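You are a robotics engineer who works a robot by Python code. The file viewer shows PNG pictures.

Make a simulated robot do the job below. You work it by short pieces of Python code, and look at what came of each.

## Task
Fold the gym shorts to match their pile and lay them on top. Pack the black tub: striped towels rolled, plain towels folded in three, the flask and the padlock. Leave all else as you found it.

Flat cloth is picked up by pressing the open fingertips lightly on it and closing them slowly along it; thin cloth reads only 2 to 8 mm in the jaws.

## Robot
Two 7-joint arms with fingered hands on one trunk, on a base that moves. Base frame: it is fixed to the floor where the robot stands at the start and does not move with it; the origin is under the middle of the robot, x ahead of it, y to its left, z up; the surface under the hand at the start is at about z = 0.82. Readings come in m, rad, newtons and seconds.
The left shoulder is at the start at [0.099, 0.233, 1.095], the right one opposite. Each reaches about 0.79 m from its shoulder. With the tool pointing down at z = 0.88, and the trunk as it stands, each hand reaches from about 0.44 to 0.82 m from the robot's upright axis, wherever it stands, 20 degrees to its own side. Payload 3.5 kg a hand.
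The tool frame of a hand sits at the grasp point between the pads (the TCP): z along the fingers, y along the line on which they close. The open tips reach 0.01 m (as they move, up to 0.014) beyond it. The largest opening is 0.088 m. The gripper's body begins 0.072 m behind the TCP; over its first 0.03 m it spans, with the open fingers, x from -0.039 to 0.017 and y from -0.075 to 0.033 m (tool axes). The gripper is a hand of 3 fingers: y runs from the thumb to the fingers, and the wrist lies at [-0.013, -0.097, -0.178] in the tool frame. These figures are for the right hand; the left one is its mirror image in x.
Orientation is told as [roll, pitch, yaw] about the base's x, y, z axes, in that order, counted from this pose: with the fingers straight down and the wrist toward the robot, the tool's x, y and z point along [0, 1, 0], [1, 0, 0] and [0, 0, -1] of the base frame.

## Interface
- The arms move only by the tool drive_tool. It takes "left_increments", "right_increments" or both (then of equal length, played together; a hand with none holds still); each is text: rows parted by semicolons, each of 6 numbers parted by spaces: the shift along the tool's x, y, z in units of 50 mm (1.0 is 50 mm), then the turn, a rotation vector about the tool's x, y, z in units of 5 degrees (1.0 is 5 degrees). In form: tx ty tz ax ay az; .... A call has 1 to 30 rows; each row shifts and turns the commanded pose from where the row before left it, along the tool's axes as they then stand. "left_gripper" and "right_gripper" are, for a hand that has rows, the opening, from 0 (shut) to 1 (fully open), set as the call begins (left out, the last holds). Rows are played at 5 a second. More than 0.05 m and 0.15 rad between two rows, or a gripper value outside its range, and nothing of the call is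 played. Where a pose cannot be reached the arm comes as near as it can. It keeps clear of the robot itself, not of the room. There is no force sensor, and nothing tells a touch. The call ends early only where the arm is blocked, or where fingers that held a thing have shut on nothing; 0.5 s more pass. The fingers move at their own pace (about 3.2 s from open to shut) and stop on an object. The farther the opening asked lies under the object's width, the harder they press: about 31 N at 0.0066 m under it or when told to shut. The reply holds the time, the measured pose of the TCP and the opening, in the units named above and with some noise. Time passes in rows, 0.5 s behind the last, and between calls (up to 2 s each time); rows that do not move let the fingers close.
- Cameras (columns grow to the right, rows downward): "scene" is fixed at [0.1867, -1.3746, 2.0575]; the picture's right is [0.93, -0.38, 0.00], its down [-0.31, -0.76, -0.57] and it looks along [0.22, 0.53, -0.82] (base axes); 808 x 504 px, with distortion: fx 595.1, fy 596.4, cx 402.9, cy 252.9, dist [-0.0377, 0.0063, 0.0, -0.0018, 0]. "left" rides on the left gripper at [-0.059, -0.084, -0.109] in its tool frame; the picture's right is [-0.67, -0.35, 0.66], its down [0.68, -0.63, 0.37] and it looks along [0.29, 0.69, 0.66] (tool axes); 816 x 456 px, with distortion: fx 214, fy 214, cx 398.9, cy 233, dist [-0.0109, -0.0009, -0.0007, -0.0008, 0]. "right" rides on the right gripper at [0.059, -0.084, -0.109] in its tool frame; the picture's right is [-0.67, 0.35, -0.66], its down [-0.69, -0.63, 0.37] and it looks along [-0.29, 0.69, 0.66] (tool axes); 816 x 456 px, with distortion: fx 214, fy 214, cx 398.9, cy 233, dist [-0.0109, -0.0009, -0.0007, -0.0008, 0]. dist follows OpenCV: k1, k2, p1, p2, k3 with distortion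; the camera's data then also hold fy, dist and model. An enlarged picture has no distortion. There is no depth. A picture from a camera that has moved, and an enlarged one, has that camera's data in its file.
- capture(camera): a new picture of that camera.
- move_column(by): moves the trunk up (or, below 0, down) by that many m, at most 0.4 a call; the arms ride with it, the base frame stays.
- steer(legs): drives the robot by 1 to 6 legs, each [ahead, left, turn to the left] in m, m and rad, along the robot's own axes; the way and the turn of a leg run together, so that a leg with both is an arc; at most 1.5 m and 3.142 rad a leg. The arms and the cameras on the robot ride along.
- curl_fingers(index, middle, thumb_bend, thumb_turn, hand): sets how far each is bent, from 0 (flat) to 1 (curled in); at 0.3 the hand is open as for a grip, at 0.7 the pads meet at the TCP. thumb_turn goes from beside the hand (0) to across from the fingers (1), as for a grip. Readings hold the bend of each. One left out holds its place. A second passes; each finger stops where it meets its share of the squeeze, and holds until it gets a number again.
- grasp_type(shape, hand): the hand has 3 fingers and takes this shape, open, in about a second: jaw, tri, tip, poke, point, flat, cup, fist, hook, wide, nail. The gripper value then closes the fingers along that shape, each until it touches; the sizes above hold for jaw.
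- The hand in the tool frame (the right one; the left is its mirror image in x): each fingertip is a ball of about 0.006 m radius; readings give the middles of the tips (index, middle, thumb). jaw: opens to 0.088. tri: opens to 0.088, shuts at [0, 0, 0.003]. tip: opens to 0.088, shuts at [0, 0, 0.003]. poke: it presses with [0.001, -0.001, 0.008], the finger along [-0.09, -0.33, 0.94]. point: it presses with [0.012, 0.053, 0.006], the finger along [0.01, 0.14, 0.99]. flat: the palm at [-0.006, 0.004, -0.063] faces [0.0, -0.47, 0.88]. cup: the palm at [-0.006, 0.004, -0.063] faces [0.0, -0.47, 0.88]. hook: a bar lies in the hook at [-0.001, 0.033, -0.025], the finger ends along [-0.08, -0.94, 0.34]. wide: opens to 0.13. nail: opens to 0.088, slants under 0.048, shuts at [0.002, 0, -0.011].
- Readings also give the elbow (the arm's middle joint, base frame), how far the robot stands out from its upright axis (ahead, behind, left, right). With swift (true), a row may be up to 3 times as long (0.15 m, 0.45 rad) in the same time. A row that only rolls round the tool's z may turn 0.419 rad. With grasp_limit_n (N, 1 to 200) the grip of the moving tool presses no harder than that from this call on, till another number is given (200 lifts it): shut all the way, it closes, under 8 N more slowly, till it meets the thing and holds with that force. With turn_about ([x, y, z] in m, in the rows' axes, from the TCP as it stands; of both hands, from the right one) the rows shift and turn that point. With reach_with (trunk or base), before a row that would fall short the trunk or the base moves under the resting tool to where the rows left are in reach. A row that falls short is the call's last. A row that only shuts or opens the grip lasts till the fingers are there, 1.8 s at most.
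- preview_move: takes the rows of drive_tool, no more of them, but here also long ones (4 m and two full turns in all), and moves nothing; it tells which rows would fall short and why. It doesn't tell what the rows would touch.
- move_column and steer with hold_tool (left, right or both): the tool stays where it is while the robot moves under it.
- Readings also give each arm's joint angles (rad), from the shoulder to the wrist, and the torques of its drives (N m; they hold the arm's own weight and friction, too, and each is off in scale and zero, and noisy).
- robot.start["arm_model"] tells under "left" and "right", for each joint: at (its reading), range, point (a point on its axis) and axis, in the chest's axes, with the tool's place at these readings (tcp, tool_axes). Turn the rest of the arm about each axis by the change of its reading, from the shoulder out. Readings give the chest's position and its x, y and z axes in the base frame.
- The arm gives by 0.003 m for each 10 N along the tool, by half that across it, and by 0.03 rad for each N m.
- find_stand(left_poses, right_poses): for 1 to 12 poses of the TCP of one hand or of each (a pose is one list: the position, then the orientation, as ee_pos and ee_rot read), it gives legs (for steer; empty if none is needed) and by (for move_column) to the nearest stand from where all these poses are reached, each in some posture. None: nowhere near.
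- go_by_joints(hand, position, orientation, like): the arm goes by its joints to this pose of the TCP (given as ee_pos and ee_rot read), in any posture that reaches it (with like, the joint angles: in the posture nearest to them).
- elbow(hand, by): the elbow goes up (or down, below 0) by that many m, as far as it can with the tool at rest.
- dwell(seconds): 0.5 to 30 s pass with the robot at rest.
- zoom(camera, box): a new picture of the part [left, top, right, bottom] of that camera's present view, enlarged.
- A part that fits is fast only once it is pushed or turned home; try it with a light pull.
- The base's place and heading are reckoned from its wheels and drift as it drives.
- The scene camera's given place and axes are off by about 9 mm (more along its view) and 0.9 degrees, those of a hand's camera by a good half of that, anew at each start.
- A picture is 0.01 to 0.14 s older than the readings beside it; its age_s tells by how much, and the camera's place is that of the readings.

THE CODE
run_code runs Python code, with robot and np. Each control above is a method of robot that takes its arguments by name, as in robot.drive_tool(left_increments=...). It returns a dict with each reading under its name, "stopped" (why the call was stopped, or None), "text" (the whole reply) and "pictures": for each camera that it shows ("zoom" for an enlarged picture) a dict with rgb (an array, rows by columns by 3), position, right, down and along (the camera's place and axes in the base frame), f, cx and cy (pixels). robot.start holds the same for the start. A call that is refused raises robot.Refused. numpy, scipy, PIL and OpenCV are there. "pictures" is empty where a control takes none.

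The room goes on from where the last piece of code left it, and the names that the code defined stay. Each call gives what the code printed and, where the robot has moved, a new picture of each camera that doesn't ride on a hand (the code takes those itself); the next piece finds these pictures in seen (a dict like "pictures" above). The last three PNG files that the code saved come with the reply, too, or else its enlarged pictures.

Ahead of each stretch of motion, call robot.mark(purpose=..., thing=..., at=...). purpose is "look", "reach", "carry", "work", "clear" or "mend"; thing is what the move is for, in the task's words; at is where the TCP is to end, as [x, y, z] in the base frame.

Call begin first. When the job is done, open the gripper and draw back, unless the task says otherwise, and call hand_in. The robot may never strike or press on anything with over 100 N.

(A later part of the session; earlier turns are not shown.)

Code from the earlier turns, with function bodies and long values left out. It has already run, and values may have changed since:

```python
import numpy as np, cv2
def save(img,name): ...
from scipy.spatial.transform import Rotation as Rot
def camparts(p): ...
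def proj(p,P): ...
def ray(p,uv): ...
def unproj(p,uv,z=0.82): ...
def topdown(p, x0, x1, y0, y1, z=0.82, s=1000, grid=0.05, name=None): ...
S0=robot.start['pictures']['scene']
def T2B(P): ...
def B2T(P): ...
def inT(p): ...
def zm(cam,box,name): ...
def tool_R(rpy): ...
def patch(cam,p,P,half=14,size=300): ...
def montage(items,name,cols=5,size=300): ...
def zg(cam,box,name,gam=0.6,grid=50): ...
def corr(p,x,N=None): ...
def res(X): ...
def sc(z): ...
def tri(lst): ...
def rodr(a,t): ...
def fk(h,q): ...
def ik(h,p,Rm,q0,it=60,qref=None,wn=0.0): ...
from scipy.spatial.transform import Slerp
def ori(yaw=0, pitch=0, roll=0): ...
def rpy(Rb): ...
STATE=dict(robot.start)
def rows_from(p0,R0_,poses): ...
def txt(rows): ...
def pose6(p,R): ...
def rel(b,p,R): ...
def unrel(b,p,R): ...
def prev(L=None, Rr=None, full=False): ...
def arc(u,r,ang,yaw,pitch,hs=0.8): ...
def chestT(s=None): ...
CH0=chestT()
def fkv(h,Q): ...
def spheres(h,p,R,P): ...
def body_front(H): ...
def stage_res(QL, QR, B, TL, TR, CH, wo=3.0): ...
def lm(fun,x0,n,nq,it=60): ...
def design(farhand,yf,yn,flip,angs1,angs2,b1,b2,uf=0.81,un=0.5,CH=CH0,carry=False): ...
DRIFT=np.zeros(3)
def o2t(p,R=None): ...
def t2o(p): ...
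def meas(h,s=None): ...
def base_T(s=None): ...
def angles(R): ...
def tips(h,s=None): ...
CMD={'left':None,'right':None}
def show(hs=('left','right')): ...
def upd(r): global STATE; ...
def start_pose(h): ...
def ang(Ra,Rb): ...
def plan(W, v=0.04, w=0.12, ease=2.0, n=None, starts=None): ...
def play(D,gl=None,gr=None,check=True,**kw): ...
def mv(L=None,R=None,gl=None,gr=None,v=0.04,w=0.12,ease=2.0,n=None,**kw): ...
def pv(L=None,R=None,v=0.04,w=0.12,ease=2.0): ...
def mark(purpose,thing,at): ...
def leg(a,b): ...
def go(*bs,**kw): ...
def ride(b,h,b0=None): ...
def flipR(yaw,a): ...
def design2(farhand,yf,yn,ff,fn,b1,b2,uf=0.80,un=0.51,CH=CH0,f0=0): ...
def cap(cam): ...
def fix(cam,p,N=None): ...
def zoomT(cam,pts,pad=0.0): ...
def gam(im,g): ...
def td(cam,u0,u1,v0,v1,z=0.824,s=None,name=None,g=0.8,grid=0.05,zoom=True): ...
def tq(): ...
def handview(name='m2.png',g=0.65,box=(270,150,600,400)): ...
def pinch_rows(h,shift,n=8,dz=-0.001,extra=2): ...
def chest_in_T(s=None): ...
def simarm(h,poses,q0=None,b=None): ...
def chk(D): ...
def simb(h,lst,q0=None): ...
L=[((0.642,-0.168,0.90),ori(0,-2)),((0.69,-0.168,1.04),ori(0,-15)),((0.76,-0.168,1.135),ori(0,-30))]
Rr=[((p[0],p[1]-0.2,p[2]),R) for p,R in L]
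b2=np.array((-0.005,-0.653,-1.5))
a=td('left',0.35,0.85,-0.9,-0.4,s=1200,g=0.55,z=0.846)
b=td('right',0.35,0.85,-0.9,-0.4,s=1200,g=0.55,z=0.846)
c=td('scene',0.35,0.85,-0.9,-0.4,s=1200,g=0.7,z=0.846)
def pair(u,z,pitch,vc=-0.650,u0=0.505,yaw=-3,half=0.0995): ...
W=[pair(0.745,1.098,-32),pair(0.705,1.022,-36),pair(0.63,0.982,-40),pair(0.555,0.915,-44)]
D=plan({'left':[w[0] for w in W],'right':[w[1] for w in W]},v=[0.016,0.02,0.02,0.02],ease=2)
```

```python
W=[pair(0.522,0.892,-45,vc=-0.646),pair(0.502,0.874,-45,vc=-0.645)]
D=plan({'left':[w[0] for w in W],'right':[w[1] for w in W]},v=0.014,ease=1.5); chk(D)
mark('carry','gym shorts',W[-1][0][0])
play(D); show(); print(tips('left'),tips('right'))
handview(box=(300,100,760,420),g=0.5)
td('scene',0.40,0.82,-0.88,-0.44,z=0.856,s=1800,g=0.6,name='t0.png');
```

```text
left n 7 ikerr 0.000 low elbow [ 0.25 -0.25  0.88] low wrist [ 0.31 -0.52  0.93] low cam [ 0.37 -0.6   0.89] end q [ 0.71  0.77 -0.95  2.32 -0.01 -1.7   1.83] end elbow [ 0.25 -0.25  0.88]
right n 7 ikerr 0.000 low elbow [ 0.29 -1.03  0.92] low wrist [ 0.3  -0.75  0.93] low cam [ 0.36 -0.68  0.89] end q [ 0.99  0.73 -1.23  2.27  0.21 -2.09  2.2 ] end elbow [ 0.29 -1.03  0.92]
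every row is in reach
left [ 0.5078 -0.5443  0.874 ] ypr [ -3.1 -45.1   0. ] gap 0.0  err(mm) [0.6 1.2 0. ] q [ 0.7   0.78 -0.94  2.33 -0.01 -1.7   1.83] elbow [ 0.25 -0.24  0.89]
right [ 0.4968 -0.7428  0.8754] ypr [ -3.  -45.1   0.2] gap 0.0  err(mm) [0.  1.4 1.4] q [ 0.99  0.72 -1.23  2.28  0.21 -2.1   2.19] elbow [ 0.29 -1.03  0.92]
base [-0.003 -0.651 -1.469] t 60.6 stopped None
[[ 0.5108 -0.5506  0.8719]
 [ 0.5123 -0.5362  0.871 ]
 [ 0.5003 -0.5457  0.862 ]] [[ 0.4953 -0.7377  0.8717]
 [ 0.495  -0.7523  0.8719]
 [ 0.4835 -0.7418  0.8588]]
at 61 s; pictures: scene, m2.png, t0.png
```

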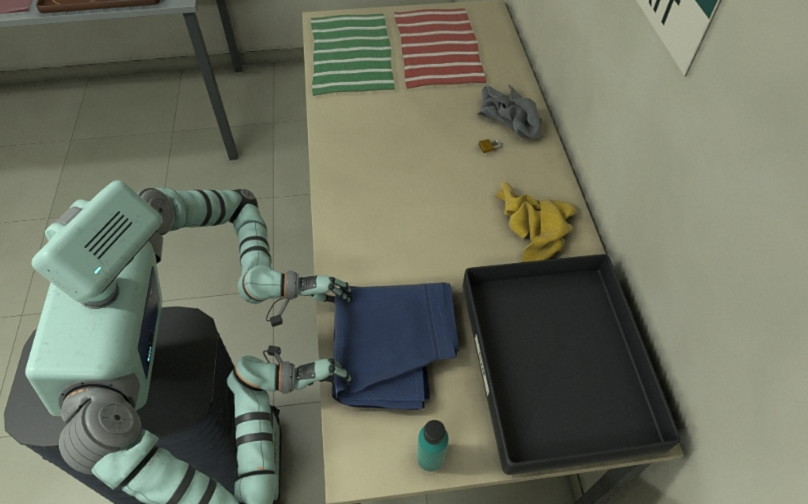

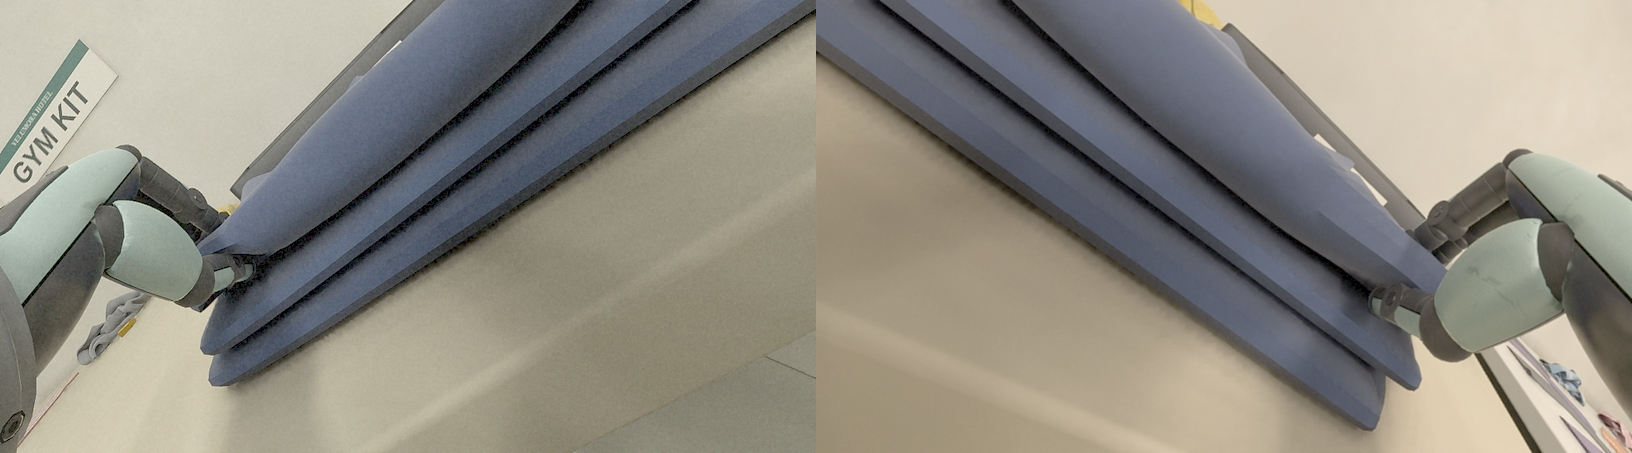

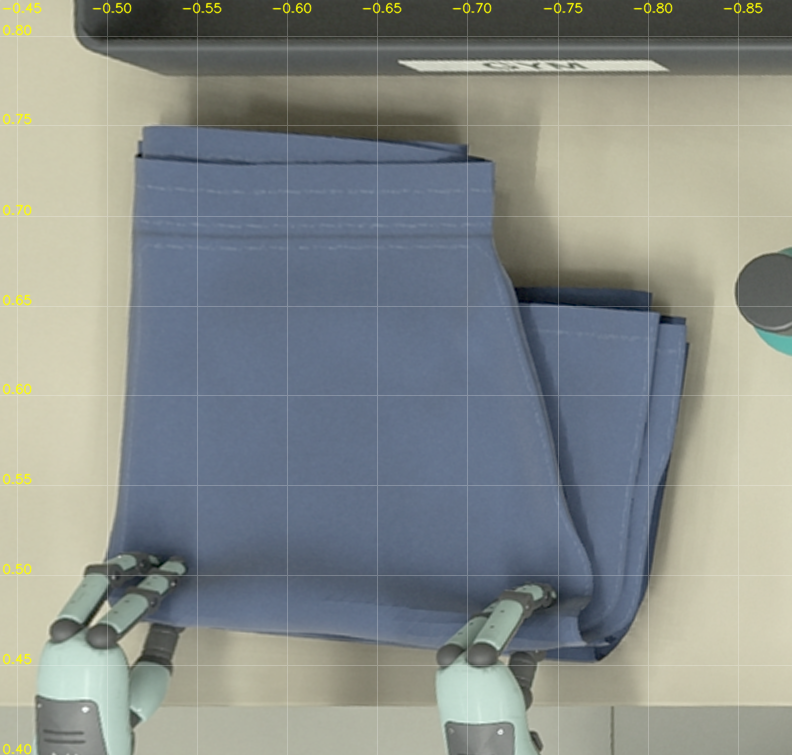

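```python
W=[pair(0.500,0.886,-45,vc=-0.645),pair(0.462,0.884,-36,vc=-0.645),pair(0.435,0.90,-22,vc=-0.645),pair(0.45,0.96,-5,vc=-0.645)]
D=plan({'left':[w[0] for w in W],'right':[w[1] for w in W]},v=[0.0028,0.012,0.016,0.025],ease=1.5); chk(D)
mark('clear','gym shorts',W[-1][0][0])
play(D,gl=0.36,gr=0.36); show()
handview(box=(300,60,800,420),g=0.5)
td('scene',0.40,0.82,-0.88,-0.44,z=0.856,s=1800,g=0.6,name='t0.png');
zg('scene',[320,270,480,420],'z1.png',gam=0.6,grid=0);
```

```text
left n 14 ikerr 0.014 low elbow [ 0.08 -0.53  0.8 ] low wrist [ 0.31 -0.52  0.93] low cam [ 0.37 -0.6   0.89] end q [ 0.8  -0.37 -0.02  2.37  0.71 -2.83  1.08] end elbow [ 0.23 -0.55  0.85]
right n 14 ikerr 0.014 low elbow [ 0.22 -0.85  0.82] low wrist [ 0.3  -0.75  0.93] low cam [ 0.36 -0.68  0.89] end q [ 0.78 -0.37 -0.18  2.32  0.64 -2.83  1.25] end elbow [ 0.22 -0.75  0.85]
left hand would fall short: row 10, 11, 12, 13, 14 (row 10: joint 4 at its end (1 is at the shoulder); short by 0.007 m and 0.035 rad; another posture of the arm reaches the last pose; with reach_with the robot looks for a place from which the rows are in reach)
Traceback (most recent call last):
  File "code39", line 5, in <module>
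    play(D,gl=0.36,gr=0.36); show()
    ~~~~^^^^^^^^^^^^^^^^^^^
  File "code16", line 53, in play
    if 'fall short' in t: raise RuntimeError(t)
                          ^^^^^^^^^^^^^^^^^^^^^
RuntimeError: left hand would fall short: row 10, 11, 12, 13, 14 (row 10: joint 4 at its end (1 is at the shoulder); short by 0.007 m and 0.035 rad; another posture of the arm reaches the last pose; with reach_with the robot looks for a place from which the rows are in reach)
left fingertips at the last pose, as now bent (base frame): [[0.297, -0.653, 0.956], [0.302, -0.639, 0.954], [0.284, -0.645, 0.955]]
right fingertips at the last pose, as now bent (base frame): [[0.234, -0.831, 0.958], [0.23, -0.844, 0.957], [0.216, -0.83, 0.956]]
at 61 s; pictures: scene
```

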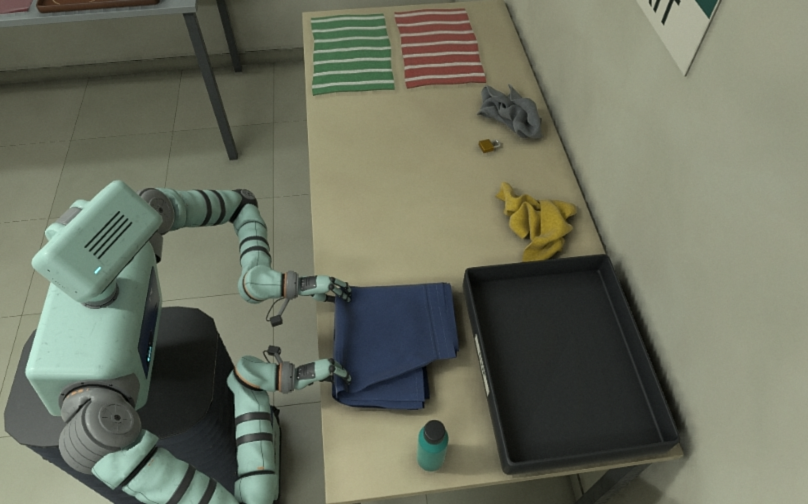

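```python
W=[pair(0.500,0.886,-45,vc=-0.645),pair(0.466,0.883,-34,vc=-0.645),pair(0.462,0.915,-20,vc=-0.645,half=0.105),pair(0.50,0.965,-5,vc=-0.64,half=0.12)]
D=plan({'left':[w[0] for w in W],'right':[w[1] for w in W]},v=[0.0028,0.011,0.016,0.025],ease=1.5); chk(D)
mark('clear','gym shorts',W[-1][0][0])
play(D,gl=0.36,gr=0.36); show()
handview(box=(300,60,800,420),g=0.5)
td('scene',0.40,0.82,-0.88,-0.44,z=0.856,s=1800,g=0.6,name='t0.png');
zg('scene',[320,270,480,420],'z1.png',gam=0.6,grid=0);
```

```text
left n 14 ikerr 0.000 low elbow [ 0.28 -0.37  0.85] low wrist [ 0.31 -0.52  0.93] low cam [ 0.37 -0.6   0.89] end q [ 1.01  0.55 -0.31  2.21  1.76 -2.83  2.07] end elbow [ 0.33 -0.32  0.92]
right n 14 ikerr 0.000 low elbow [ 0.28 -0.96  0.86] low wrist [ 0.3  -0.75  0.93] low cam [ 0.36 -0.68  0.89] end q [ 1.17  0.59 -0.54  2.18  1.81 -2.82  2.34] end elbow [ 0.34 -0.99  0.96]
every row is in reach
left [ 0.5072 -0.519   0.9641] ypr [-3.1 -5.1 -0.2] gap 0.0333  err(mm) [ 0.9  0.9 -0.9] q [ 1.02  0.6  -0.32  2.23  1.75 -2.78  2.06] elbow [ 0.33 -0.31  0.93]
right [ 0.4935 -0.7586  0.9657] ypr [-3.1 -5.2  0.1] gap 0.0304  err(mm) [-0.2  1.   0.7] q [ 1.35  0.81 -0.77  2.2   1.71 -2.43  2.27] elbow [ 0.35 -1.03  1.03]
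base [-0.003 -0.651 -1.474] t 64.2 stopped None
Traceback (most recent call last):
  File "code40", line 6, in <module>
    handview(box=(300,60,800,420),g=0.5)
    ~~~~~~~~^^^^^^^^^^^^^^^^^^^^^^^^^^^^
  File "code21", line 10, in handview
    ims.append(gam(robot.zoom(camera=h,box=b)['pictures']['zoom']['rgb'],g))
                   ~~~~~~~~~~^^^^^^^^^^^^^^^^
Refused: -2 is not a number from 0 to 816
at 64 s; pictures: scene, 226_zoom.png
```

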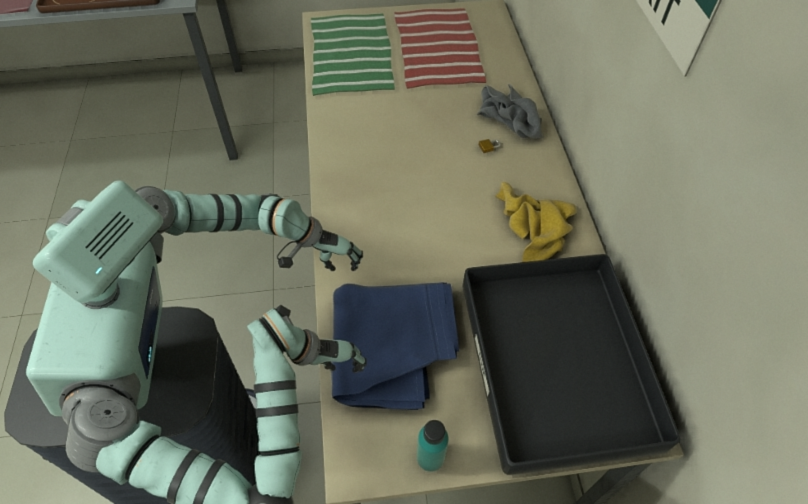

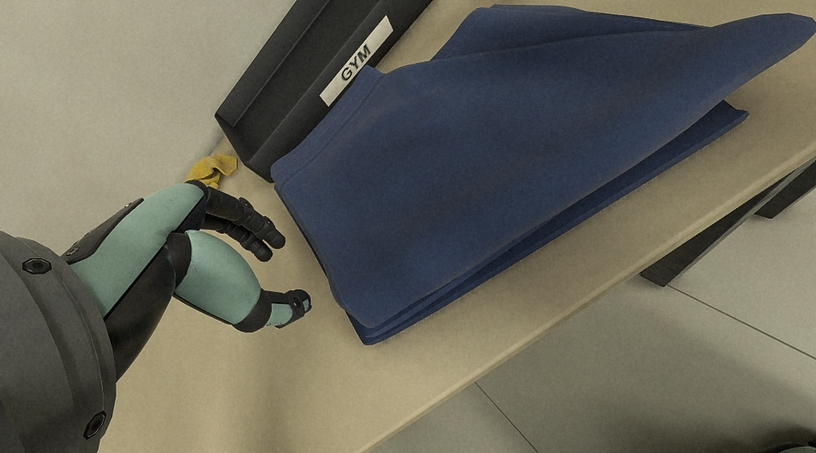

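```python
def handview(name='m2.png',g=0.65,box=(270,150,600,400)):
    ims=[]
    for h in ('left','right'):
        b=list(box) if h=='left' else [max(0,798-box[2]),box[1],798-box[0],box[3]]
        ims.append(gam(robot.zoom(camera=h,box=b)['pictures']['zoom']['rgb'],g))
    H=min(i.shape[0] for i in ims); save(np.hstack([i[:H] for i in ims]),name)
save(np.vstack([gam(cap('left')['rgb'],0.55),gam(cap('right')['rgb'],0.55)]),'m2.png')
zg('scene',[315,330,415,415],'z1.png',gam=0.6,grid=0); print(tips('right'),STATE['right_fingertips'])
```

```text
[[ 0.5159 -0.7548  0.9643]
 [ 0.5154 -0.7684  0.9647]
 [ 0.4706 -0.7577  0.9604]] [[0.005, 0.0219, 0.0034], [-0.0086, 0.0222, 0.003], [-0.0003, -0.0233, 0.0032]]
at 64 s; pictures: m2.png, z1.png
```

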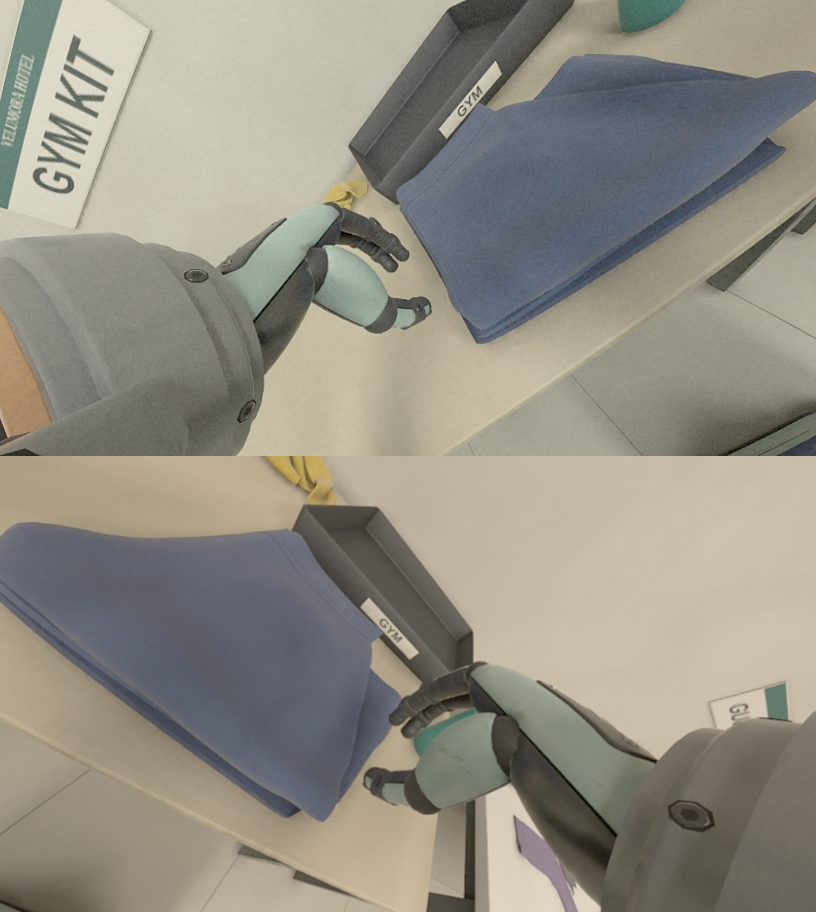

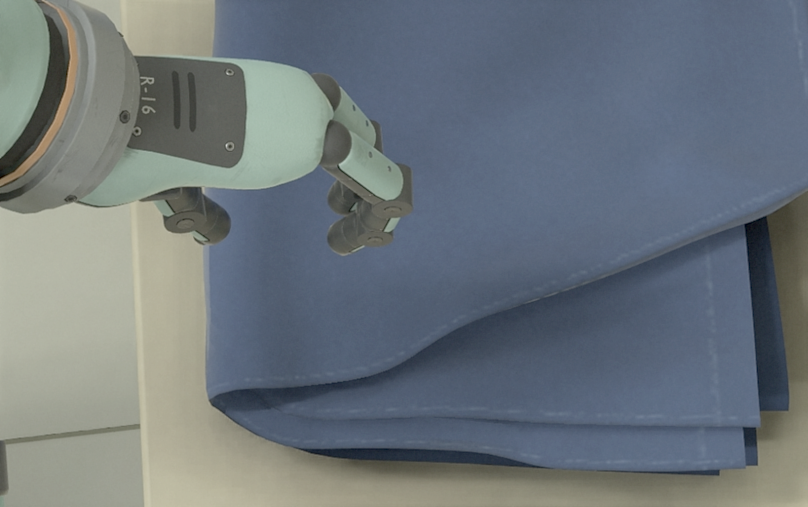

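```python
Zs=fix('scene',robot.zoom(camera='scene',box=[315,330,415,415])['pictures']['zoom'])
pr=cap('right'); pl=cap('left')
print('nose right',tri([(Zs,(211,400)),(pr,(322,364))]))
print('pile corner',tri([(pl,(784,152)),(pr,(288,361))]))
Z1,a=zg('right',[200,230,420,390],None,gam=0.5); Z2,b=zg('left',[560,30,816,220],None,gam=0.5)
save(np.hstack([a,b]),'m.png')
a=td('left',0.40,0.82,-0.88,-0.44,z=0.865,s=1400,g=0.5); b=td('right',0.40,0.82,-0.88,-0.44,z=0.865,s=1400,g=0.5); c=td('scene',0.40,0.82,-0.88,-0.44,z=0.865,s=1400,g=0.6)
save(np.hstack([a,b,c]),'m2.png')
```

```text
nose right (array([ 0.4582, -0.7784,  0.8711]), [0.004, 0.004])
pile corner (array([ 0.4602, -0.7641,  0.8253]), [0.001, 0.001])
at 64 s; pictures: m.png, m2.png
```

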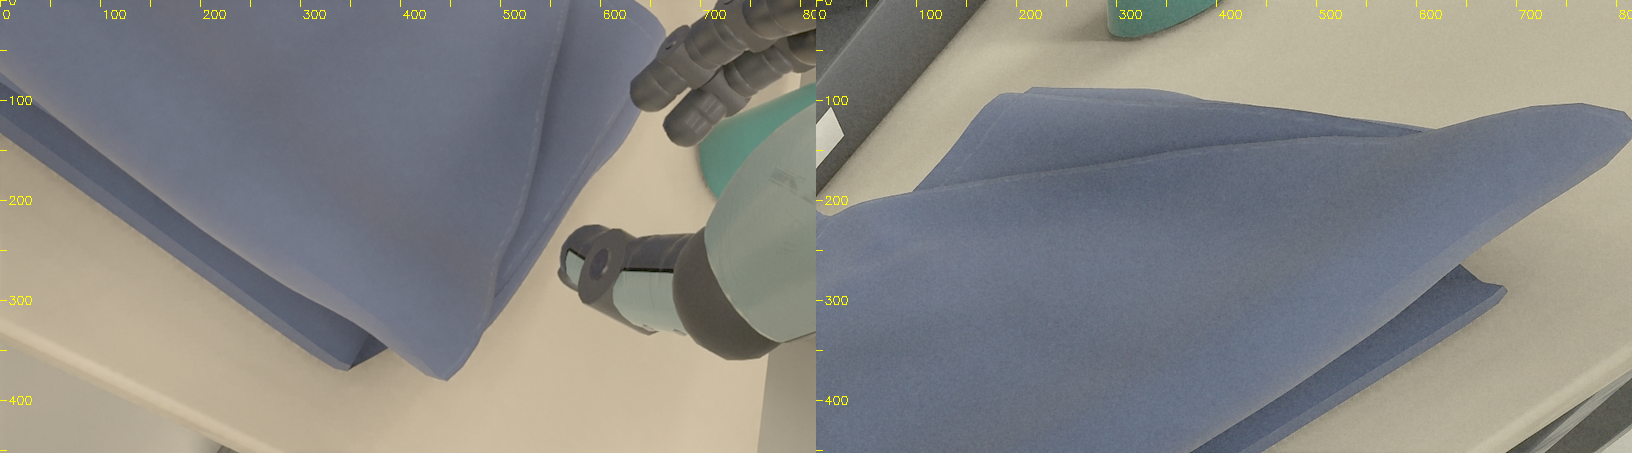

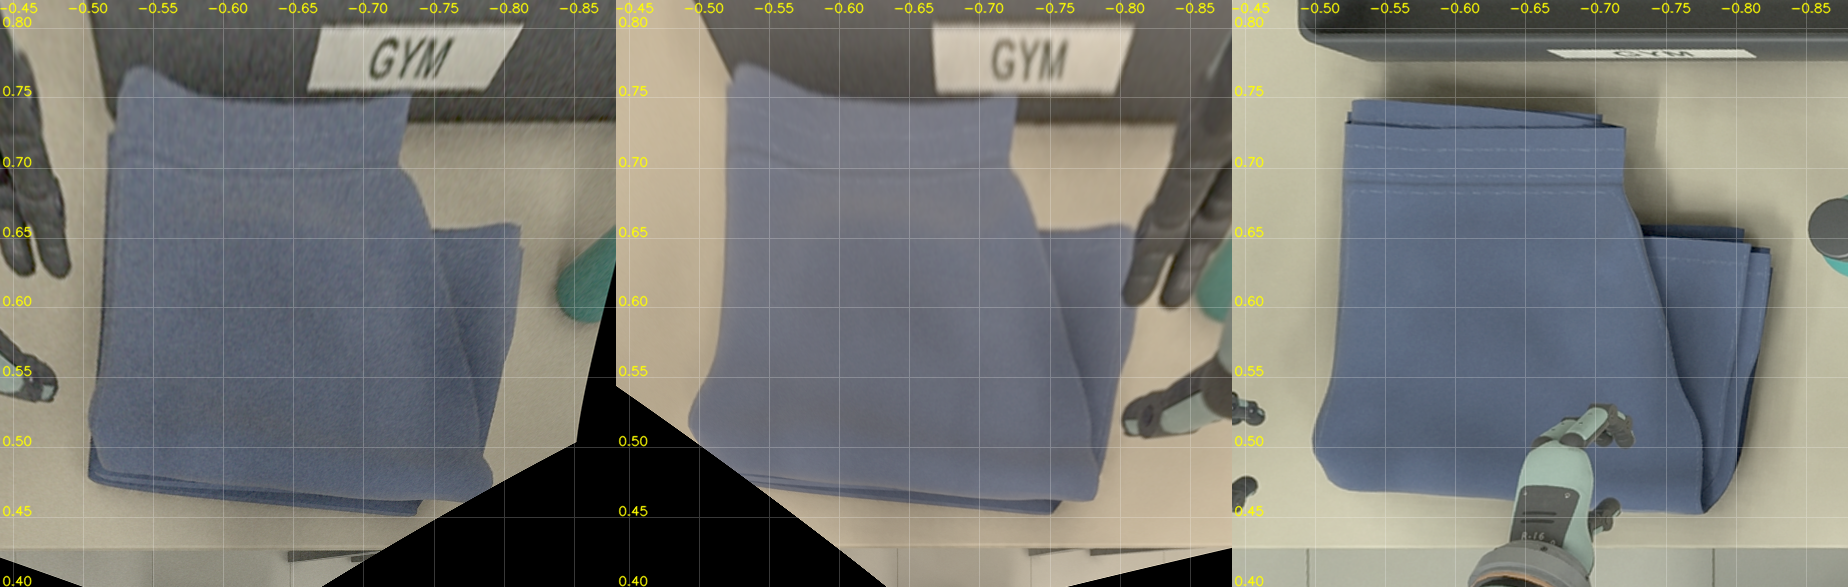

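```python
td('scene',0.40,1.18,-0.1,0.72,z=0.824,g=0.8,name='t0.png')
def slide_poses(c,th,z,offs=((-0.045,0.11),(0.045,-0.11)),yaws=(25,65)):
    Rz=Rot.from_euler('z',th,degrees=True).as_matrix()
    return [(np.array([c[0],c[1],z])+Rz@[o[0],o[1],0],ori(y+th)) for o,y in zip(offs,yaws)]
b1=np.array((0.02,0.42,0)); b2=np.array((0.02,-0.04,0))
S=[(b1,slide_poses((0.578,0.452),0,0.87)),(b1,slide_poses((0.578,0.452),0,0.832)),(b2,slide_poses((0.625,-0.02),-30,0.832)),(b2,slide_poses((0.66,-0.03),-60,0.832)),(b2,slide_poses((0.685,-0.04),-90,0.832))]
L=[(b,*s[0]) for b,s in S]; Rr=[(b,*s[1]) for b,s in S]
print(prev(L,Rr)); simb('left',L); simb('right',Rr)
```

```text
left hand would fall short: row 5 (row 5: the arm is stretched; short by 0.053 m and 0.314 rad; the last pose is in reach with the trunk moved by -0.15 m; with reach_with the robot looks for a place from which the rows are in reach)
left [ 1.02  0.62 -0.65  2.06  1.67 -2.83  2.64] err 0.000 elbow [0.34 0.77 0.92] wrist [0.44 0.53 1.05] cam [0.48 0.47 0.98]
left [ 0.87  0.5  -0.59  2.03  1.32 -2.68  2.36] err 0.000 elbow [0.31 0.75 0.88] wrist [0.44 0.53 1.01] cam [0.48 0.47 0.94]
left [ 1.07  0.66 -0.65  1.63  1.1  -1.69  1.29] err 0.000 elbow [0.35 0.32 0.94] wrist [0.55 0.12 1.01] cam [0.55 0.05 0.94]
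left [ 1.33  0.48 -0.65  0.91  1.37 -1.25  0.22] err 0.000 elbow [0.4  0.25 0.99] wrist [0.66 0.13 1.01] cam [0.63 0.06 0.94]
left [ 1.53  0.24 -0.52  0.37  1.58 -1.29 -0.59] err 0.066 elbow [0.41 0.16 1.03] wrist [0.69 0.1  1.  ] cam [0.71 0.06 0.94]
right [ 1.14  0.54 -0.45  1.42  1.67 -1.69  0.09] err 0.000 elbow [0.37 0.1  0.95] wrist [0.59 0.25 1.05] cam [0.53 0.29 0.98]
right [ 1.08  0.5  -0.45  1.39  1.6  -1.62  0.01] err 0.000 elbow [0.36 0.1  0.93] wrist [0.59 0.25 1.01] cam [0.53 0.29 0.94]
right [ 0.97  0.58 -0.49  1.68  1.26 -1.62  0.68] err 0.000 elbow [ 0.34 -0.38  0.91] wrist [ 0.54 -0.2   1.01] cam [ 0.51 -0.14  0.94]
right [ 0.95  0.47 -0.57  1.81  1.03 -1.99  1.44] err 0.000 elbow [ 0.34 -0.36  0.89] wrist [ 0.49 -0.15  1.01] cam [ 0.5  -0.07  0.94]
right [ 0.98  0.14 -0.54  1.68  0.94 -2.54  2.12] err 0.000 elbow [ 0.33 -0.26  0.87] wrist [ 0.48 -0.06  1.01] cam [0.52 0.   0.94]
at 64 s; pictures: scene, t0.png
```

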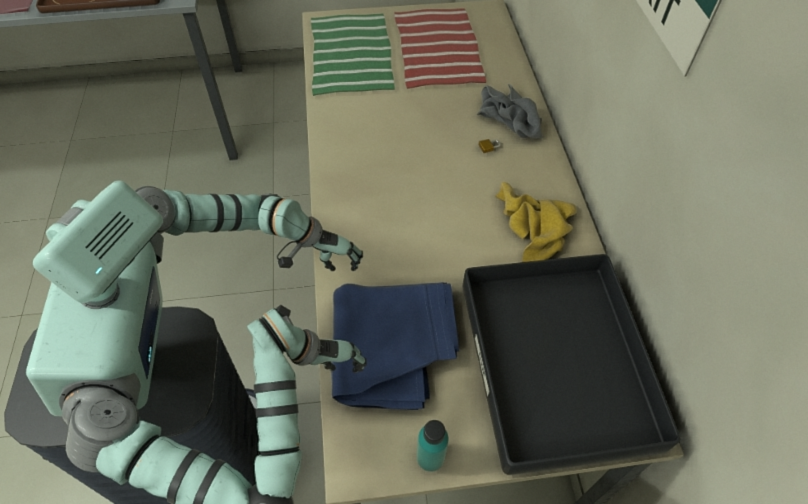

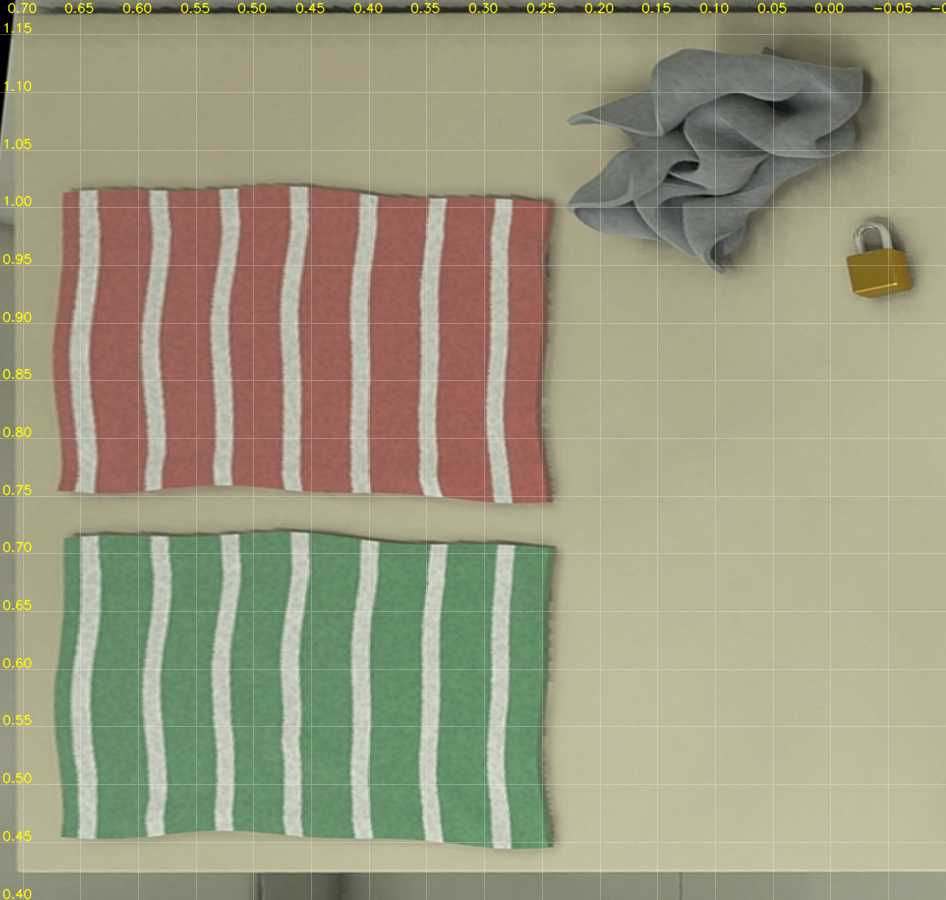

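```python
def swivel(h,q,dz,steps=40):
    # null-space move that raises the elbow by dz (chest frame ~ world)
    p,R,P,W=fk(h,q); up=CH0[1].T@[0,0,1.]; z0=P[3]@up; q=q.copy()
    for k in range(400):
        pc,Rc_,P,W=fk(h,q); e=z0+dz-P[3]@up
        if abs(e)<0.003: break
        J=np.vstack([np.cross(W,pc-P).T,W.T]); nv=np.linalg.svd(J)[2][-1]
        g=sum(nv[i]*np.cross(W[i],P[3]-P[i])@up for i in range(3))
        if abs(g)<0.01: break
        q=q+nv*np.sign(g*e)*0.02; q,_=ik(h,p,R,q)
    return q
def dense(lst,n=6):
    out=[lst[0]]
    for (b0,p0,R0_),(b1_,p1,R1) in zip(lst[:-1],lst[1:]):
        a=rel(b0,p0,R0_); c=rel(b1_,p1,R1); S_=Slerp([0,1],Rot.from_matrix([a[1],c[1]]))
        for t in np.linspace(0,1,n+1)[1:]: out.append((b1_,*unrel(b1_,a[0]*(1-t)+c[0]*t,S_(t).as_matrix())))
    return out
def simd(h,lst,q0=None,n=6):
    q=q0; DL=dense([(base_T(),*meas(h))]+list(lst),n)[1:]
    for i,(b,p,R) in enumerate(DL):
        o=simarm(h,[(np.array(p),R)],q,b)[0]; q=o[0]
        if i%n==n-1: print(h[0],np.round(p,2),q.round(2),'err %.3f'%o[1],'elbow',o[2].round(2),'wrist z %.2f'%o[3][2],'cam z %.2f'%o[4][2])
    return q
offs=((-0.045,0.09),(0.045,-0.09)); yw=(35,65)
b1=np.array((0.065,0.43,0)); b2=np.array((0.065,-0.04,0))
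S=[(b1,slide_poses((0.585,0.455),0,0.87,offs,yw)),(b1,slide_poses((0.585,0.455),0,0.832,offs,yw)),(b2,slide_poses((0.63,-0.02),-30,0.832,offs,yw)),(b2,slide_poses((0.66,-0.03),-60,0.832,offs,yw)),(b2,slide_poses((0.678,-0.04),-90,0.832,offs,yw))]
for h,i,sg in (('left',0,1),('right',1,-1)):
    lst=[(b,*s[i]) for b,s in S]+[(b2,(u,-0.04+sg*0.075,z),ori(0,pt)) for u,z,pt in ((0.485,0.832,0),(0.56,0.85,50),(0.54,0.845,-35),(0.6,0.85,50))]
    q0=swivel(h,np.array(STATE[h+'_joint angles']),0.17 if h=='left' else 0.07); print(q0.round(2))
    simd(h,lst,q0)
```

```text
[ 1.47  1.15 -0.96  2.25  1.56 -1.88  1.97]
l [0.54 0.55 0.87] [ 1.96  0.84 -1.76  2.12  1.75 -1.89  2.97] err 0.000 elbow [0.44 0.76 1.17] wrist z 1.05 cam z 0.98
l [0.54 0.55 0.83] [ 2.27  0.61 -2.23  2.08  1.6  -1.34  2.97] err 0.000 elbow [0.43 0.68 1.24] wrist z 1.01 cam z 0.94
l [0.64 0.08 0.83] [ 2.11  0.79 -2.18  1.84  1.23 -0.97  2.19] err 0.000 elbow [0.44 0.27 1.2 ] wrist z 1.01 cam z 0.94
l [0.72 0.05 0.83] [ 2.03  0.71 -2.19  1.4   1.6  -0.4   1.  ] err 0.000 elbow [0.45 0.25 1.18] wrist z 1.01 cam z 0.94
l [0.77 0.01 0.83] [ 1.68  0.47 -1.52  0.66  2.34 -0.93 -0.37] err 0.000 elbow [0.47 0.21 1.07] wrist z 1.01 cam z 0.94
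l [0.48 0.03 0.83] [ 2.12  0.74 -2.06  2.34  1.2  -1.42  2.72] err 0.000 elbow [0.44 0.25 1.2 ] wrist z 1.01 cam z 0.94
l [0.56 0.03 0.85] [ 1.97  0.66 -1.93  1.34  2.61 -1.47  1.27] err 0.000 elbow [0.46 0.24 1.16] wrist z 1.04 cam z 0.98
l [0.54 0.03 0.84] [ 1.59  0.73 -1.82  2.31  0.85 -2.33  2.96] err 0.000 elbow [0.45 0.29 1.06] wrist z 0.94 cam z 0.89
l [0.6  0.03 0.85] [ 1.81  0.59 -1.68  1.08  2.54 -1.73  1.31] err 0.000 elbow [0.46 0.23 1.11] wrist z 1.04 cam z 0.98
[ 1.56  0.96 -1.03  2.21  1.64 -2.1   2.23]
r [0.63 0.36 0.87] [ 1.22  0.77 -0.79  1.62  1.75 -1.38  0.19] err 0.000 elbow [0.41 0.06 0.99] wrist z 1.05 cam z 0.98
r [0.63 0.36 0.83] [ 1.16  0.74 -0.8   1.59  1.67 -1.32  0.13] err 0.000 elbow [0.41 0.06 0.97] wrist z 1.01 cam z 0.94
r [ 0.62 -0.12  0.83] [ 1.12  0.8  -0.85  1.81  1.29 -1.39  0.91] err 0.000 elbow [ 0.4  -0.42  0.97] wrist z 1.01 cam z 0.94
r [ 0.6  -0.11  0.83] [ 1.15  0.71 -0.92  1.93  1.18 -1.85  1.75] err 0.000 elbow [ 0.41 -0.4   0.96] wrist z 1.01 cam z 0.94
r [ 0.59 -0.09  0.83] [ 1.25  0.5  -1.01  1.82  1.48 -2.49  2.66] err 0.000 elbow [ 0.43 -0.33  0.96] wrist z 1.01 cam z 0.94
r [ 0.48 -0.12  0.83] [ 1.06  0.71 -1.    2.34  1.38 -2.38  2.37] err 0.000 elbow [ 0.39 -0.41  0.94] wrist z 1.01 cam z 0.94
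r [ 0.56 -0.12  0.85] [ 1.38  0.57 -0.91  1.34  2.29 -2.36  1.87] err 0.000 elbow [ 0.45 -0.34  1.  ] wrist z 1.04 cam z 0.98
r [ 0.54 -0.12  0.84] [ 0.97  0.71 -1.23  2.31  0.39 -2.13  2.21] err 0.000 elbow [ 0.37 -0.41  0.91] wrist z 0.94 cam z 0.89
r [ 0.6  -0.12  0.85] [ 1.43  0.48 -0.87  1.08  2.21 -2.38  1.71] err 0.000 elbow [ 0.45 -0.31  1.01] wrist z 1.04 cam z 0.98
at 64 s; pictures: none, as the robot has not moved
```

```python
offs=((-0.045,0.09),(0.045,-0.09)); yw=(28,68)
b1=np.array((0.07,0.25,20)); b2=np.array((0.07,-0.17,0))
S=[(b1,slide_poses((0.585,0.455),0,0.87,offs,yw)),(b1,slide_poses((0.585,0.455),0,0.832,offs,yw)),(b2,slide_poses((0.645,-0.16),-45,0.832,offs,yw)),(b2,slide_poses((0.678,-0.17),-90,0.832,offs,yw))]
for dzl,dzr in ((0.11,0.1),(0.14,0.14)):
  for h,i,sg in (('left',0,1),('right',1,-1)):
    lst=[(b,*s[i]) for b,s in S]+[(b2,(u,-0.17+sg*0.08,z),ori(0,pt)) for u,z,pt in ((0.485,0.832,0),(0.56,0.85,50),(0.56,0.845,-35),(0.62,0.85,50))]
    q0=swivel(h,np.array(STATE[h+'_joint angles']),dzl if h=='left' else dzr); print(q0.round(2))
    simd(h,lst,q0)
```

```text
[ 1.26  1.   -0.69  2.24  1.6  -2.14  1.97]
l [0.54 0.54 0.87] [ 1.19  0.77 -0.86  1.98  1.36 -2.11  2.03] err 0.000 elbow [0.27 0.72 0.98] wrist z 1.05 cam z 0.98
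l [0.54 0.54 0.83] [ 1.12  0.75 -0.89  1.95  1.22 -2.02  1.98] err 0.000 elbow [0.26 0.72 0.96] wrist z 1.01 cam z 0.94
l [ 0.68 -0.06  0.83] [ 1.17  0.74 -0.84  1.66  1.19 -1.49  1.17] err 0.000 elbow [0.41 0.2  0.97] wrist z 1.01 cam z 0.94
l [ 0.77 -0.12  0.83] [ 1.49  0.34 -0.72  0.57  1.77 -1.3  -0.4 ] err 0.000 elbow [0.46 0.06 1.02] wrist z 1.01 cam z 0.94
l [ 0.48 -0.09  0.83] [ 1.16  0.77 -1.11  2.36  1.38 -2.3   2.43] err 0.000 elbow [0.41 0.21 0.97] wrist z 1.01 cam z 0.94
l [ 0.56 -0.09  0.85] [ 1.42  0.62 -1.01  1.38  2.29 -2.25  1.82] err 0.000 elbow [0.45 0.14 1.02] wrist z 1.04 cam z 0.98
l [ 0.56 -0.09  0.84] [ 1.05  0.75 -1.28  2.28  0.43 -2.1   2.26] err 0.000 elbow [0.39 0.21 0.93] wrist z 0.94 cam z 0.89
l [ 0.62 -0.09  0.85] [ 1.52  0.48 -1.    0.96  2.23 -2.24  1.57] err 0.000 elbow [0.46 0.1  1.03] wrist z 1.04 cam z 0.98
[ 1.68  1.01 -1.17  2.22  1.61 -1.96  2.23]
r [0.63 0.36 0.87] [ 1.32  0.92 -0.99  1.75  1.56 -1.2   0.59] err 0.000 elbow [ 0.53 -0.01  1.03] wrist z 1.05 cam z 0.98
r [0.63 0.36 0.83] [ 1.25  0.89 -1.01  1.72  1.48 -1.14  0.55] err 0.000 elbow [ 0.53 -0.01  1.01] wrist z 1.01 cam z 0.94
r [ 0.61 -0.26  0.83] [ 1.24  0.89 -1.06  1.92  1.2  -1.41  1.33] err 0.000 elbow [ 0.41 -0.57  1.01] wrist z 1.01 cam z 0.94
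r [ 0.59 -0.22  0.83] [ 1.41  0.6  -1.2   1.86  1.49 -2.26  2.63] err 0.000 elbow [ 0.45 -0.47  1.01] wrist z 1.01 cam z 0.94
r [ 0.48 -0.25  0.83] [ 1.26  0.83 -1.21  2.37  1.36 -2.18  2.45] err 0.000 elbow [ 0.42 -0.55  1.  ] wrist z 1.01 cam z 0.94
r [ 0.56 -0.25  0.85] [ 1.48  0.67 -1.11  1.39  2.31 -2.13  1.74] err 0.000 elbow [ 0.45 -0.49  1.04] wrist z 1.04 cam z 0.98
r [ 0.56 -0.25  0.84] [ 1.15  0.79 -1.38  2.29  0.5  -2.13  2.39] err 0.000 elbow [ 0.4  -0.55  0.96] wrist z 0.94 cam z 0.89
r [ 0.62 -0.25  0.85] [ 1.58  0.53 -1.17  0.98  2.3  -2.11  1.49] err 0.000 elbow [ 0.47 -0.44  1.05] wrist z 1.04 cam z 0.98
[ 1.35  1.08 -0.82  2.25  1.58 -2.01  1.96]
l [0.54 0.54 0.87] [ 1.28  0.84 -0.98  1.98  1.37 -2.01  2.06] err 0.000 elbow [0.27 0.73 1.01] wrist z 1.05 cam z 0.98
l [0.54 0.54 0.83] [ 1.21  0.81 -1.01  1.95  1.24 -1.93  2.03] err 0.000 elbow [0.26 0.73 0.99] wrist z 1.01 cam z 0.94
l [ 0.68 -0.06  0.83] [ 1.24  0.8  -0.95  1.67  1.21 -1.41  1.21] err 0.000 elbow [0.42 0.21 0.99] wrist z 1.01 cam z 0.94
l [ 0.77 -0.12  0.83] [ 1.51  0.36 -0.81  0.57  1.84 -1.26 -0.41] err 0.000 elbow [0.46 0.06 1.02] wrist z 1.01 cam z 0.94
l [ 0.48 -0.09  0.83] [ 1.26  0.81 -1.21  2.37  1.37 -2.2   2.46] err 0.000 elbow [0.42 0.21 0.99] wrist z 1.01 cam z 0.94
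l [ 0.56 -0.09  0.85] [ 1.48  0.65 -1.11  1.38  2.3  -2.14  1.75] err 0.000 elbow [0.45 0.15 1.04] wrist z 1.04 cam z 0.98
l [ 0.56 -0.09  0.84] [ 1.16  0.77 -1.38  2.28  0.51 -2.14  2.39] err 0.000 elbow [0.4  0.21 0.96] wrist z 0.94 cam z 0.89
l [ 0.62 -0.09  0.85] [ 1.58  0.51 -1.17  0.97  2.3  -2.12  1.49] err 0.000 elbow [0.47 0.1  1.05] wrist z 1.04 cam z 0.98
[ 1.85  1.05 -1.37  2.22  1.58 -1.79  2.22]
r [0.63 0.36 0.87] [ 1.49  1.   -1.25  1.76  1.59 -1.    0.58] err 0.000 elbow [ 0.54 -0.01  1.08] wrist z 1.05 cam z 0.98
r [0.63 0.36 0.83] [ 1.42  0.96 -1.26  1.73  1.5  -0.94  0.57] err 0.000 elbow [ 0.53 -0.    1.05] wrist z 1.01 cam z 0.94
r [ 0.61 -0.26  0.83] [ 1.43  0.96 -1.3   1.93  1.2  -1.24  1.41] err 0.000 elbow [ 0.42 -0.57  1.05] wrist z 1.01 cam z 0.94
r [ 0.59 -0.22  0.83] [ 1.59  0.65 -1.42  1.87  1.51 -2.04  2.65] err 0.000 elbow [ 0.46 -0.47  1.06] wrist z 1.01 cam z 0.94
r [ 0.48 -0.25  0.83] [ 1.49  0.88 -1.44  2.38  1.33 -1.98  2.51] err 0.000 elbow [ 0.43 -0.54  1.05] wrist z 1.01 cam z 0.94
r [ 0.56 -0.25  0.85] [ 1.61  0.71 -1.34  1.39  2.35 -1.91  1.62] err 0.000 elbow [ 0.46 -0.49  1.07] wrist z 1.04 cam z 0.98
r [ 0.56 -0.25  0.84] [ 1.4   0.8  -1.63  2.29  0.66 -2.19  2.67] err 0.000 elbow [ 0.43 -0.53  1.02] wrist z 0.94 cam z 0.89
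r [ 0.62 -0.25  0.85] [ 1.72  0.56 -1.5   0.98  2.46 -1.88  1.34] err 0.000 elbow [ 0.47 -0.44  1.09] wrist z 1.04 cam z 0.98
at 64 s; pictures: none, as the robot has not moved
```

```python
mark('reach','green striped towel',(0.54,0.545,0.835))
upd(robot.elbow(hand='left',by=0.15)); upd(robot.elbow(hand='right',by=0.10))
go(b1); show()
s=slide_poses((0.585,0.455),0,0.862,offs,yw)
D=plan({'left':[s[0]],'right':[s[1]]}); chk(D)
play(D,gl=1,gr=1); show()
a=td('left',0.40,0.95,0.15,0.72,s=1100,g=0.7); b=td('right',0.40,0.95,0.15,0.72,s=1100,g=0.7); c=topdown(sc(S0),0.40,0.95,0.15,0.72,z=0.824,s=1100)
save(np.hstack([a,b,c]),'m.png')
```

```text
left [0.4958 0.5487 0.9642] ypr [17.9 -5.1 -0.1] gap 0.0333  q [ 1.36  1.08 -0.83  2.25  1.58 -2.    1.97] elbow [0.23 0.76 1.07]
right [0.5691 0.3202 0.9649] ypr [17.9 -5.1 -0.1] gap 0.0304  q [ 1.67  1.01 -1.16  2.22  1.62 -1.97  2.22] elbow [ 0.53 -0.01  1.12]
base [ 0.067  0.242 19.451] t 71.7 stopped None
left n 10 ikerr 0.000 low elbow [0.26 0.73 1.01] low wrist [0.45 0.51 1.04] low cam [0.49 0.45 0.97] end q [ 1.26  0.86 -0.98  1.97  1.34 -1.97  2.04] end elbow [0.26 0.73 1.01]
right n 10 ikerr 0.000 low elbow [ 0.53 -0.01  1.02] low wrist [0.61 0.27 1.04] low cam [0.54 0.31 0.97] end q [ 1.31  0.88 -1.    1.71  1.55 -1.2   0.57] end elbow [ 0.53 -0.01  1.02]
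every row is in reach
left [0.5398 0.5448 0.8622] ypr [27.9  0.1  0. ] gap 0.087  err(mm) [-0.2 -0.2  0.2] q [ 1.27  0.87 -0.98  1.99  1.35 -1.97  2.05] elbow [0.26 0.73 1.01]
right [0.6304 0.3648 0.8621] ypr [68.  -0.3  0. ] gap 0.0818  err(mm) [ 0.4 -0.2  0.1] q [ 1.32  0.89 -1.    1.73  1.54 -1.19  0.58] elbow [ 0.53 -0.01  1.02]
base [ 0.067  0.242 19.445] t 74.3 stopped None
at 74 s; pictures: scene, m.png
```

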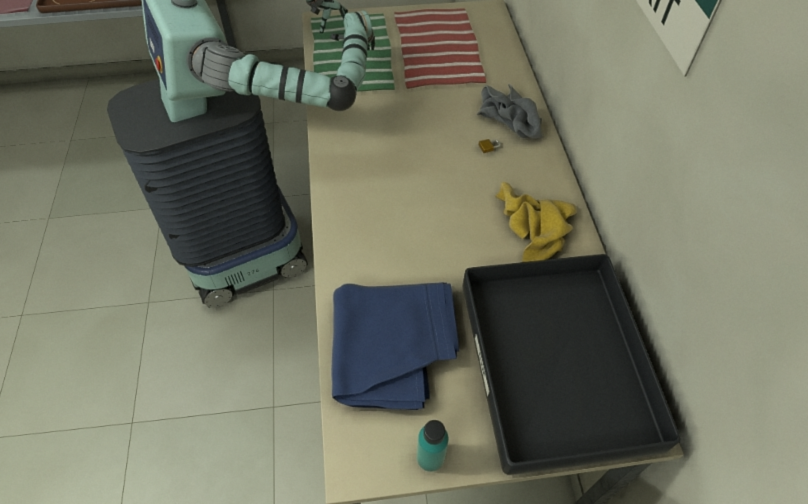

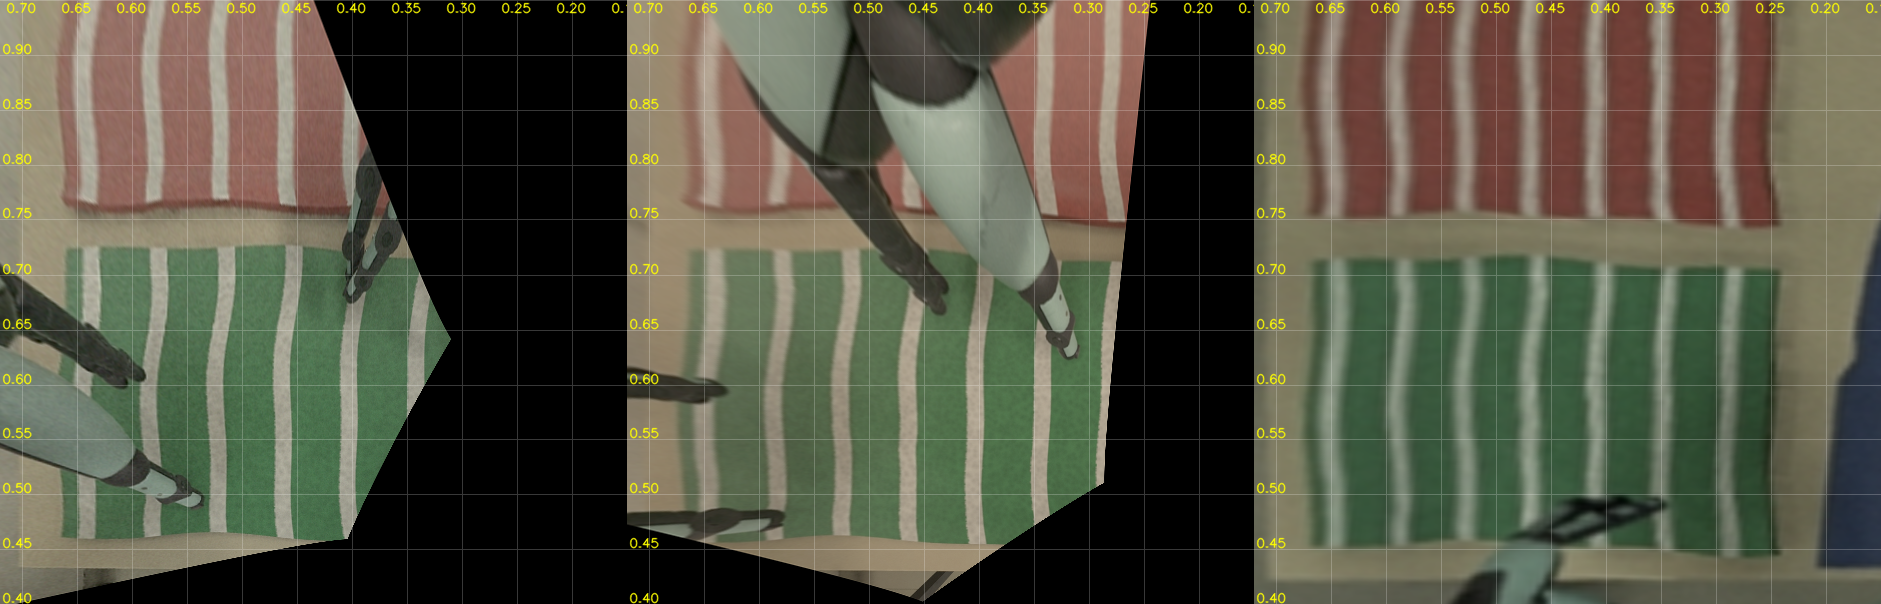

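```python
DRIFT[:]=[-0.007,0.010,0]; CMD['left']=CMD['right']=None
s=slide_poses((0.583,0.457),0,0.8305,offs,yw)
mv(L=[s[0]],R=[s[1]],v=0.012,ease=1.5); show(); tq(); print(tips('left'),tips('right'))
```

```text
left [0.5379 0.5466 0.8317] ypr [27.9 -0.1  0.1] gap 0.087  err(mm) [-0.1 -0.4  1.2] q [ 1.22  0.83 -1.01  1.94  1.24 -1.9   2.01] elbow [0.25 0.73 0.99]
right [0.6266 0.367  0.8322] ypr [68.  -0.2 -0.1] gap 0.0818  err(mm) [-1.4 -0.   1.7] q [ 1.26  0.86 -1.01  1.69  1.48 -1.14  0.54] elbow [ 0.51 -0.    1.01]
base [ 0.06   0.246 19.445] t 77.9 stopped None
tq L [11.11, 3.55, 4.49, 1.23, -0.23, 0.04, 0.03] R [11.13, 4.79, 4.43, 0.26, -0.07, 0.02, 0.08]
[[0.5823 0.5645 0.8285]
 [0.5778 0.5783 0.8284]
 [0.4927 0.5228 0.8303]] [[0.6394 0.4113 0.8288]
 [0.654  0.4096 0.8302]
 [0.6085 0.3206 0.8311]]
at 78 s; pictures: scene
```

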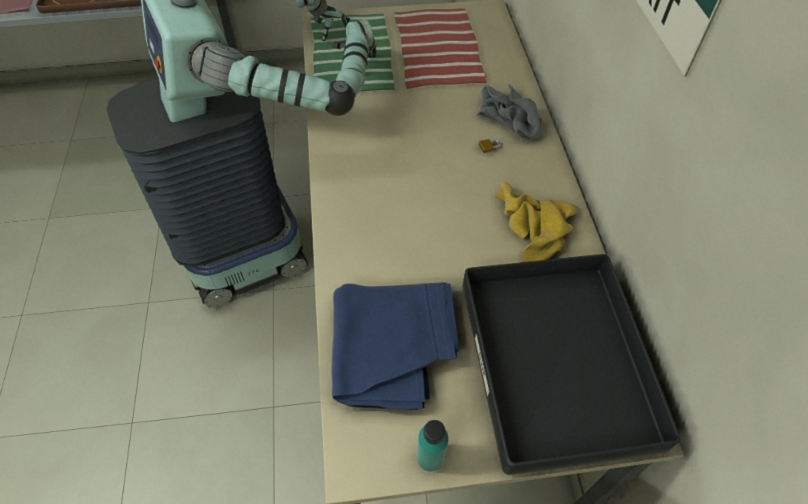

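```python
mark('work','green striped towel',(0.62,-0.07,0.83))
s=slide_poses((0.583,0.442),0,0.8295,offs,yw)
mv(L=[s[0]],R=[s[1]],v=0.012,ease=1.0); show()
bb=base_T(); bm=np.array((0.068,-0.165,bb[2]))
go(bm,(0.072,-0.17,0)); show(); tq()
td('scene',0.40,1.05,-0.45,0.45,z=0.824,g=0.8,name='t0.png');
save(np.vstack([gam(cap('left')['rgb'],0.7),gam(cap('right')['rgb'],0.7)]),'m2.png')
```

```text
left [0.5379 0.5324 0.8314] ypr [28.  -0.3  0.1] gap 0.0832  err(mm) [-0.1  0.4  1.9] q [ 1.23  0.8  -1.03  1.94  1.25 -1.94  2.06] elbow [0.26 0.72 0.99]
right [0.6269 0.3526 0.8318] ypr [68.1 -0.3 -0.1] gap 0.0835  err(mm) [-1.1  0.6  2.3] q [ 1.24  0.9  -1.    1.72  1.49 -1.13  0.52] elbow [ 0.51 -0.02  1.01]
base [ 0.06   0.246 19.451] t 79.0 stopped None
left [ 0.6171 -0.0628  0.8317] ypr [ 8.6 -0.3  0.1] gap 0.0853  q [ 1.23  0.8  -1.03  1.94  1.25 -1.94  2.06] elbow [0.42 0.2  0.99]
right [ 0.642  -0.2616  0.8322] ypr [48.8 -0.4 -0.2] gap 0.0751  q [ 1.24  0.9  -1.    1.72  1.49 -1.13  0.52] elbow [ 0.41 -0.57  1.01]
base [ 0.071 -0.171  0.202] t 83.3 stopped None
tq L [10.47, 4.01, 4.1, 0.93, -0.05, -0.02, 0.03] R [10.04, 4.57, 3.32, 0.05, 0.21, -0.3, 0.12]
at 84 s; pictures: scene, t0.png, m2.png
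```

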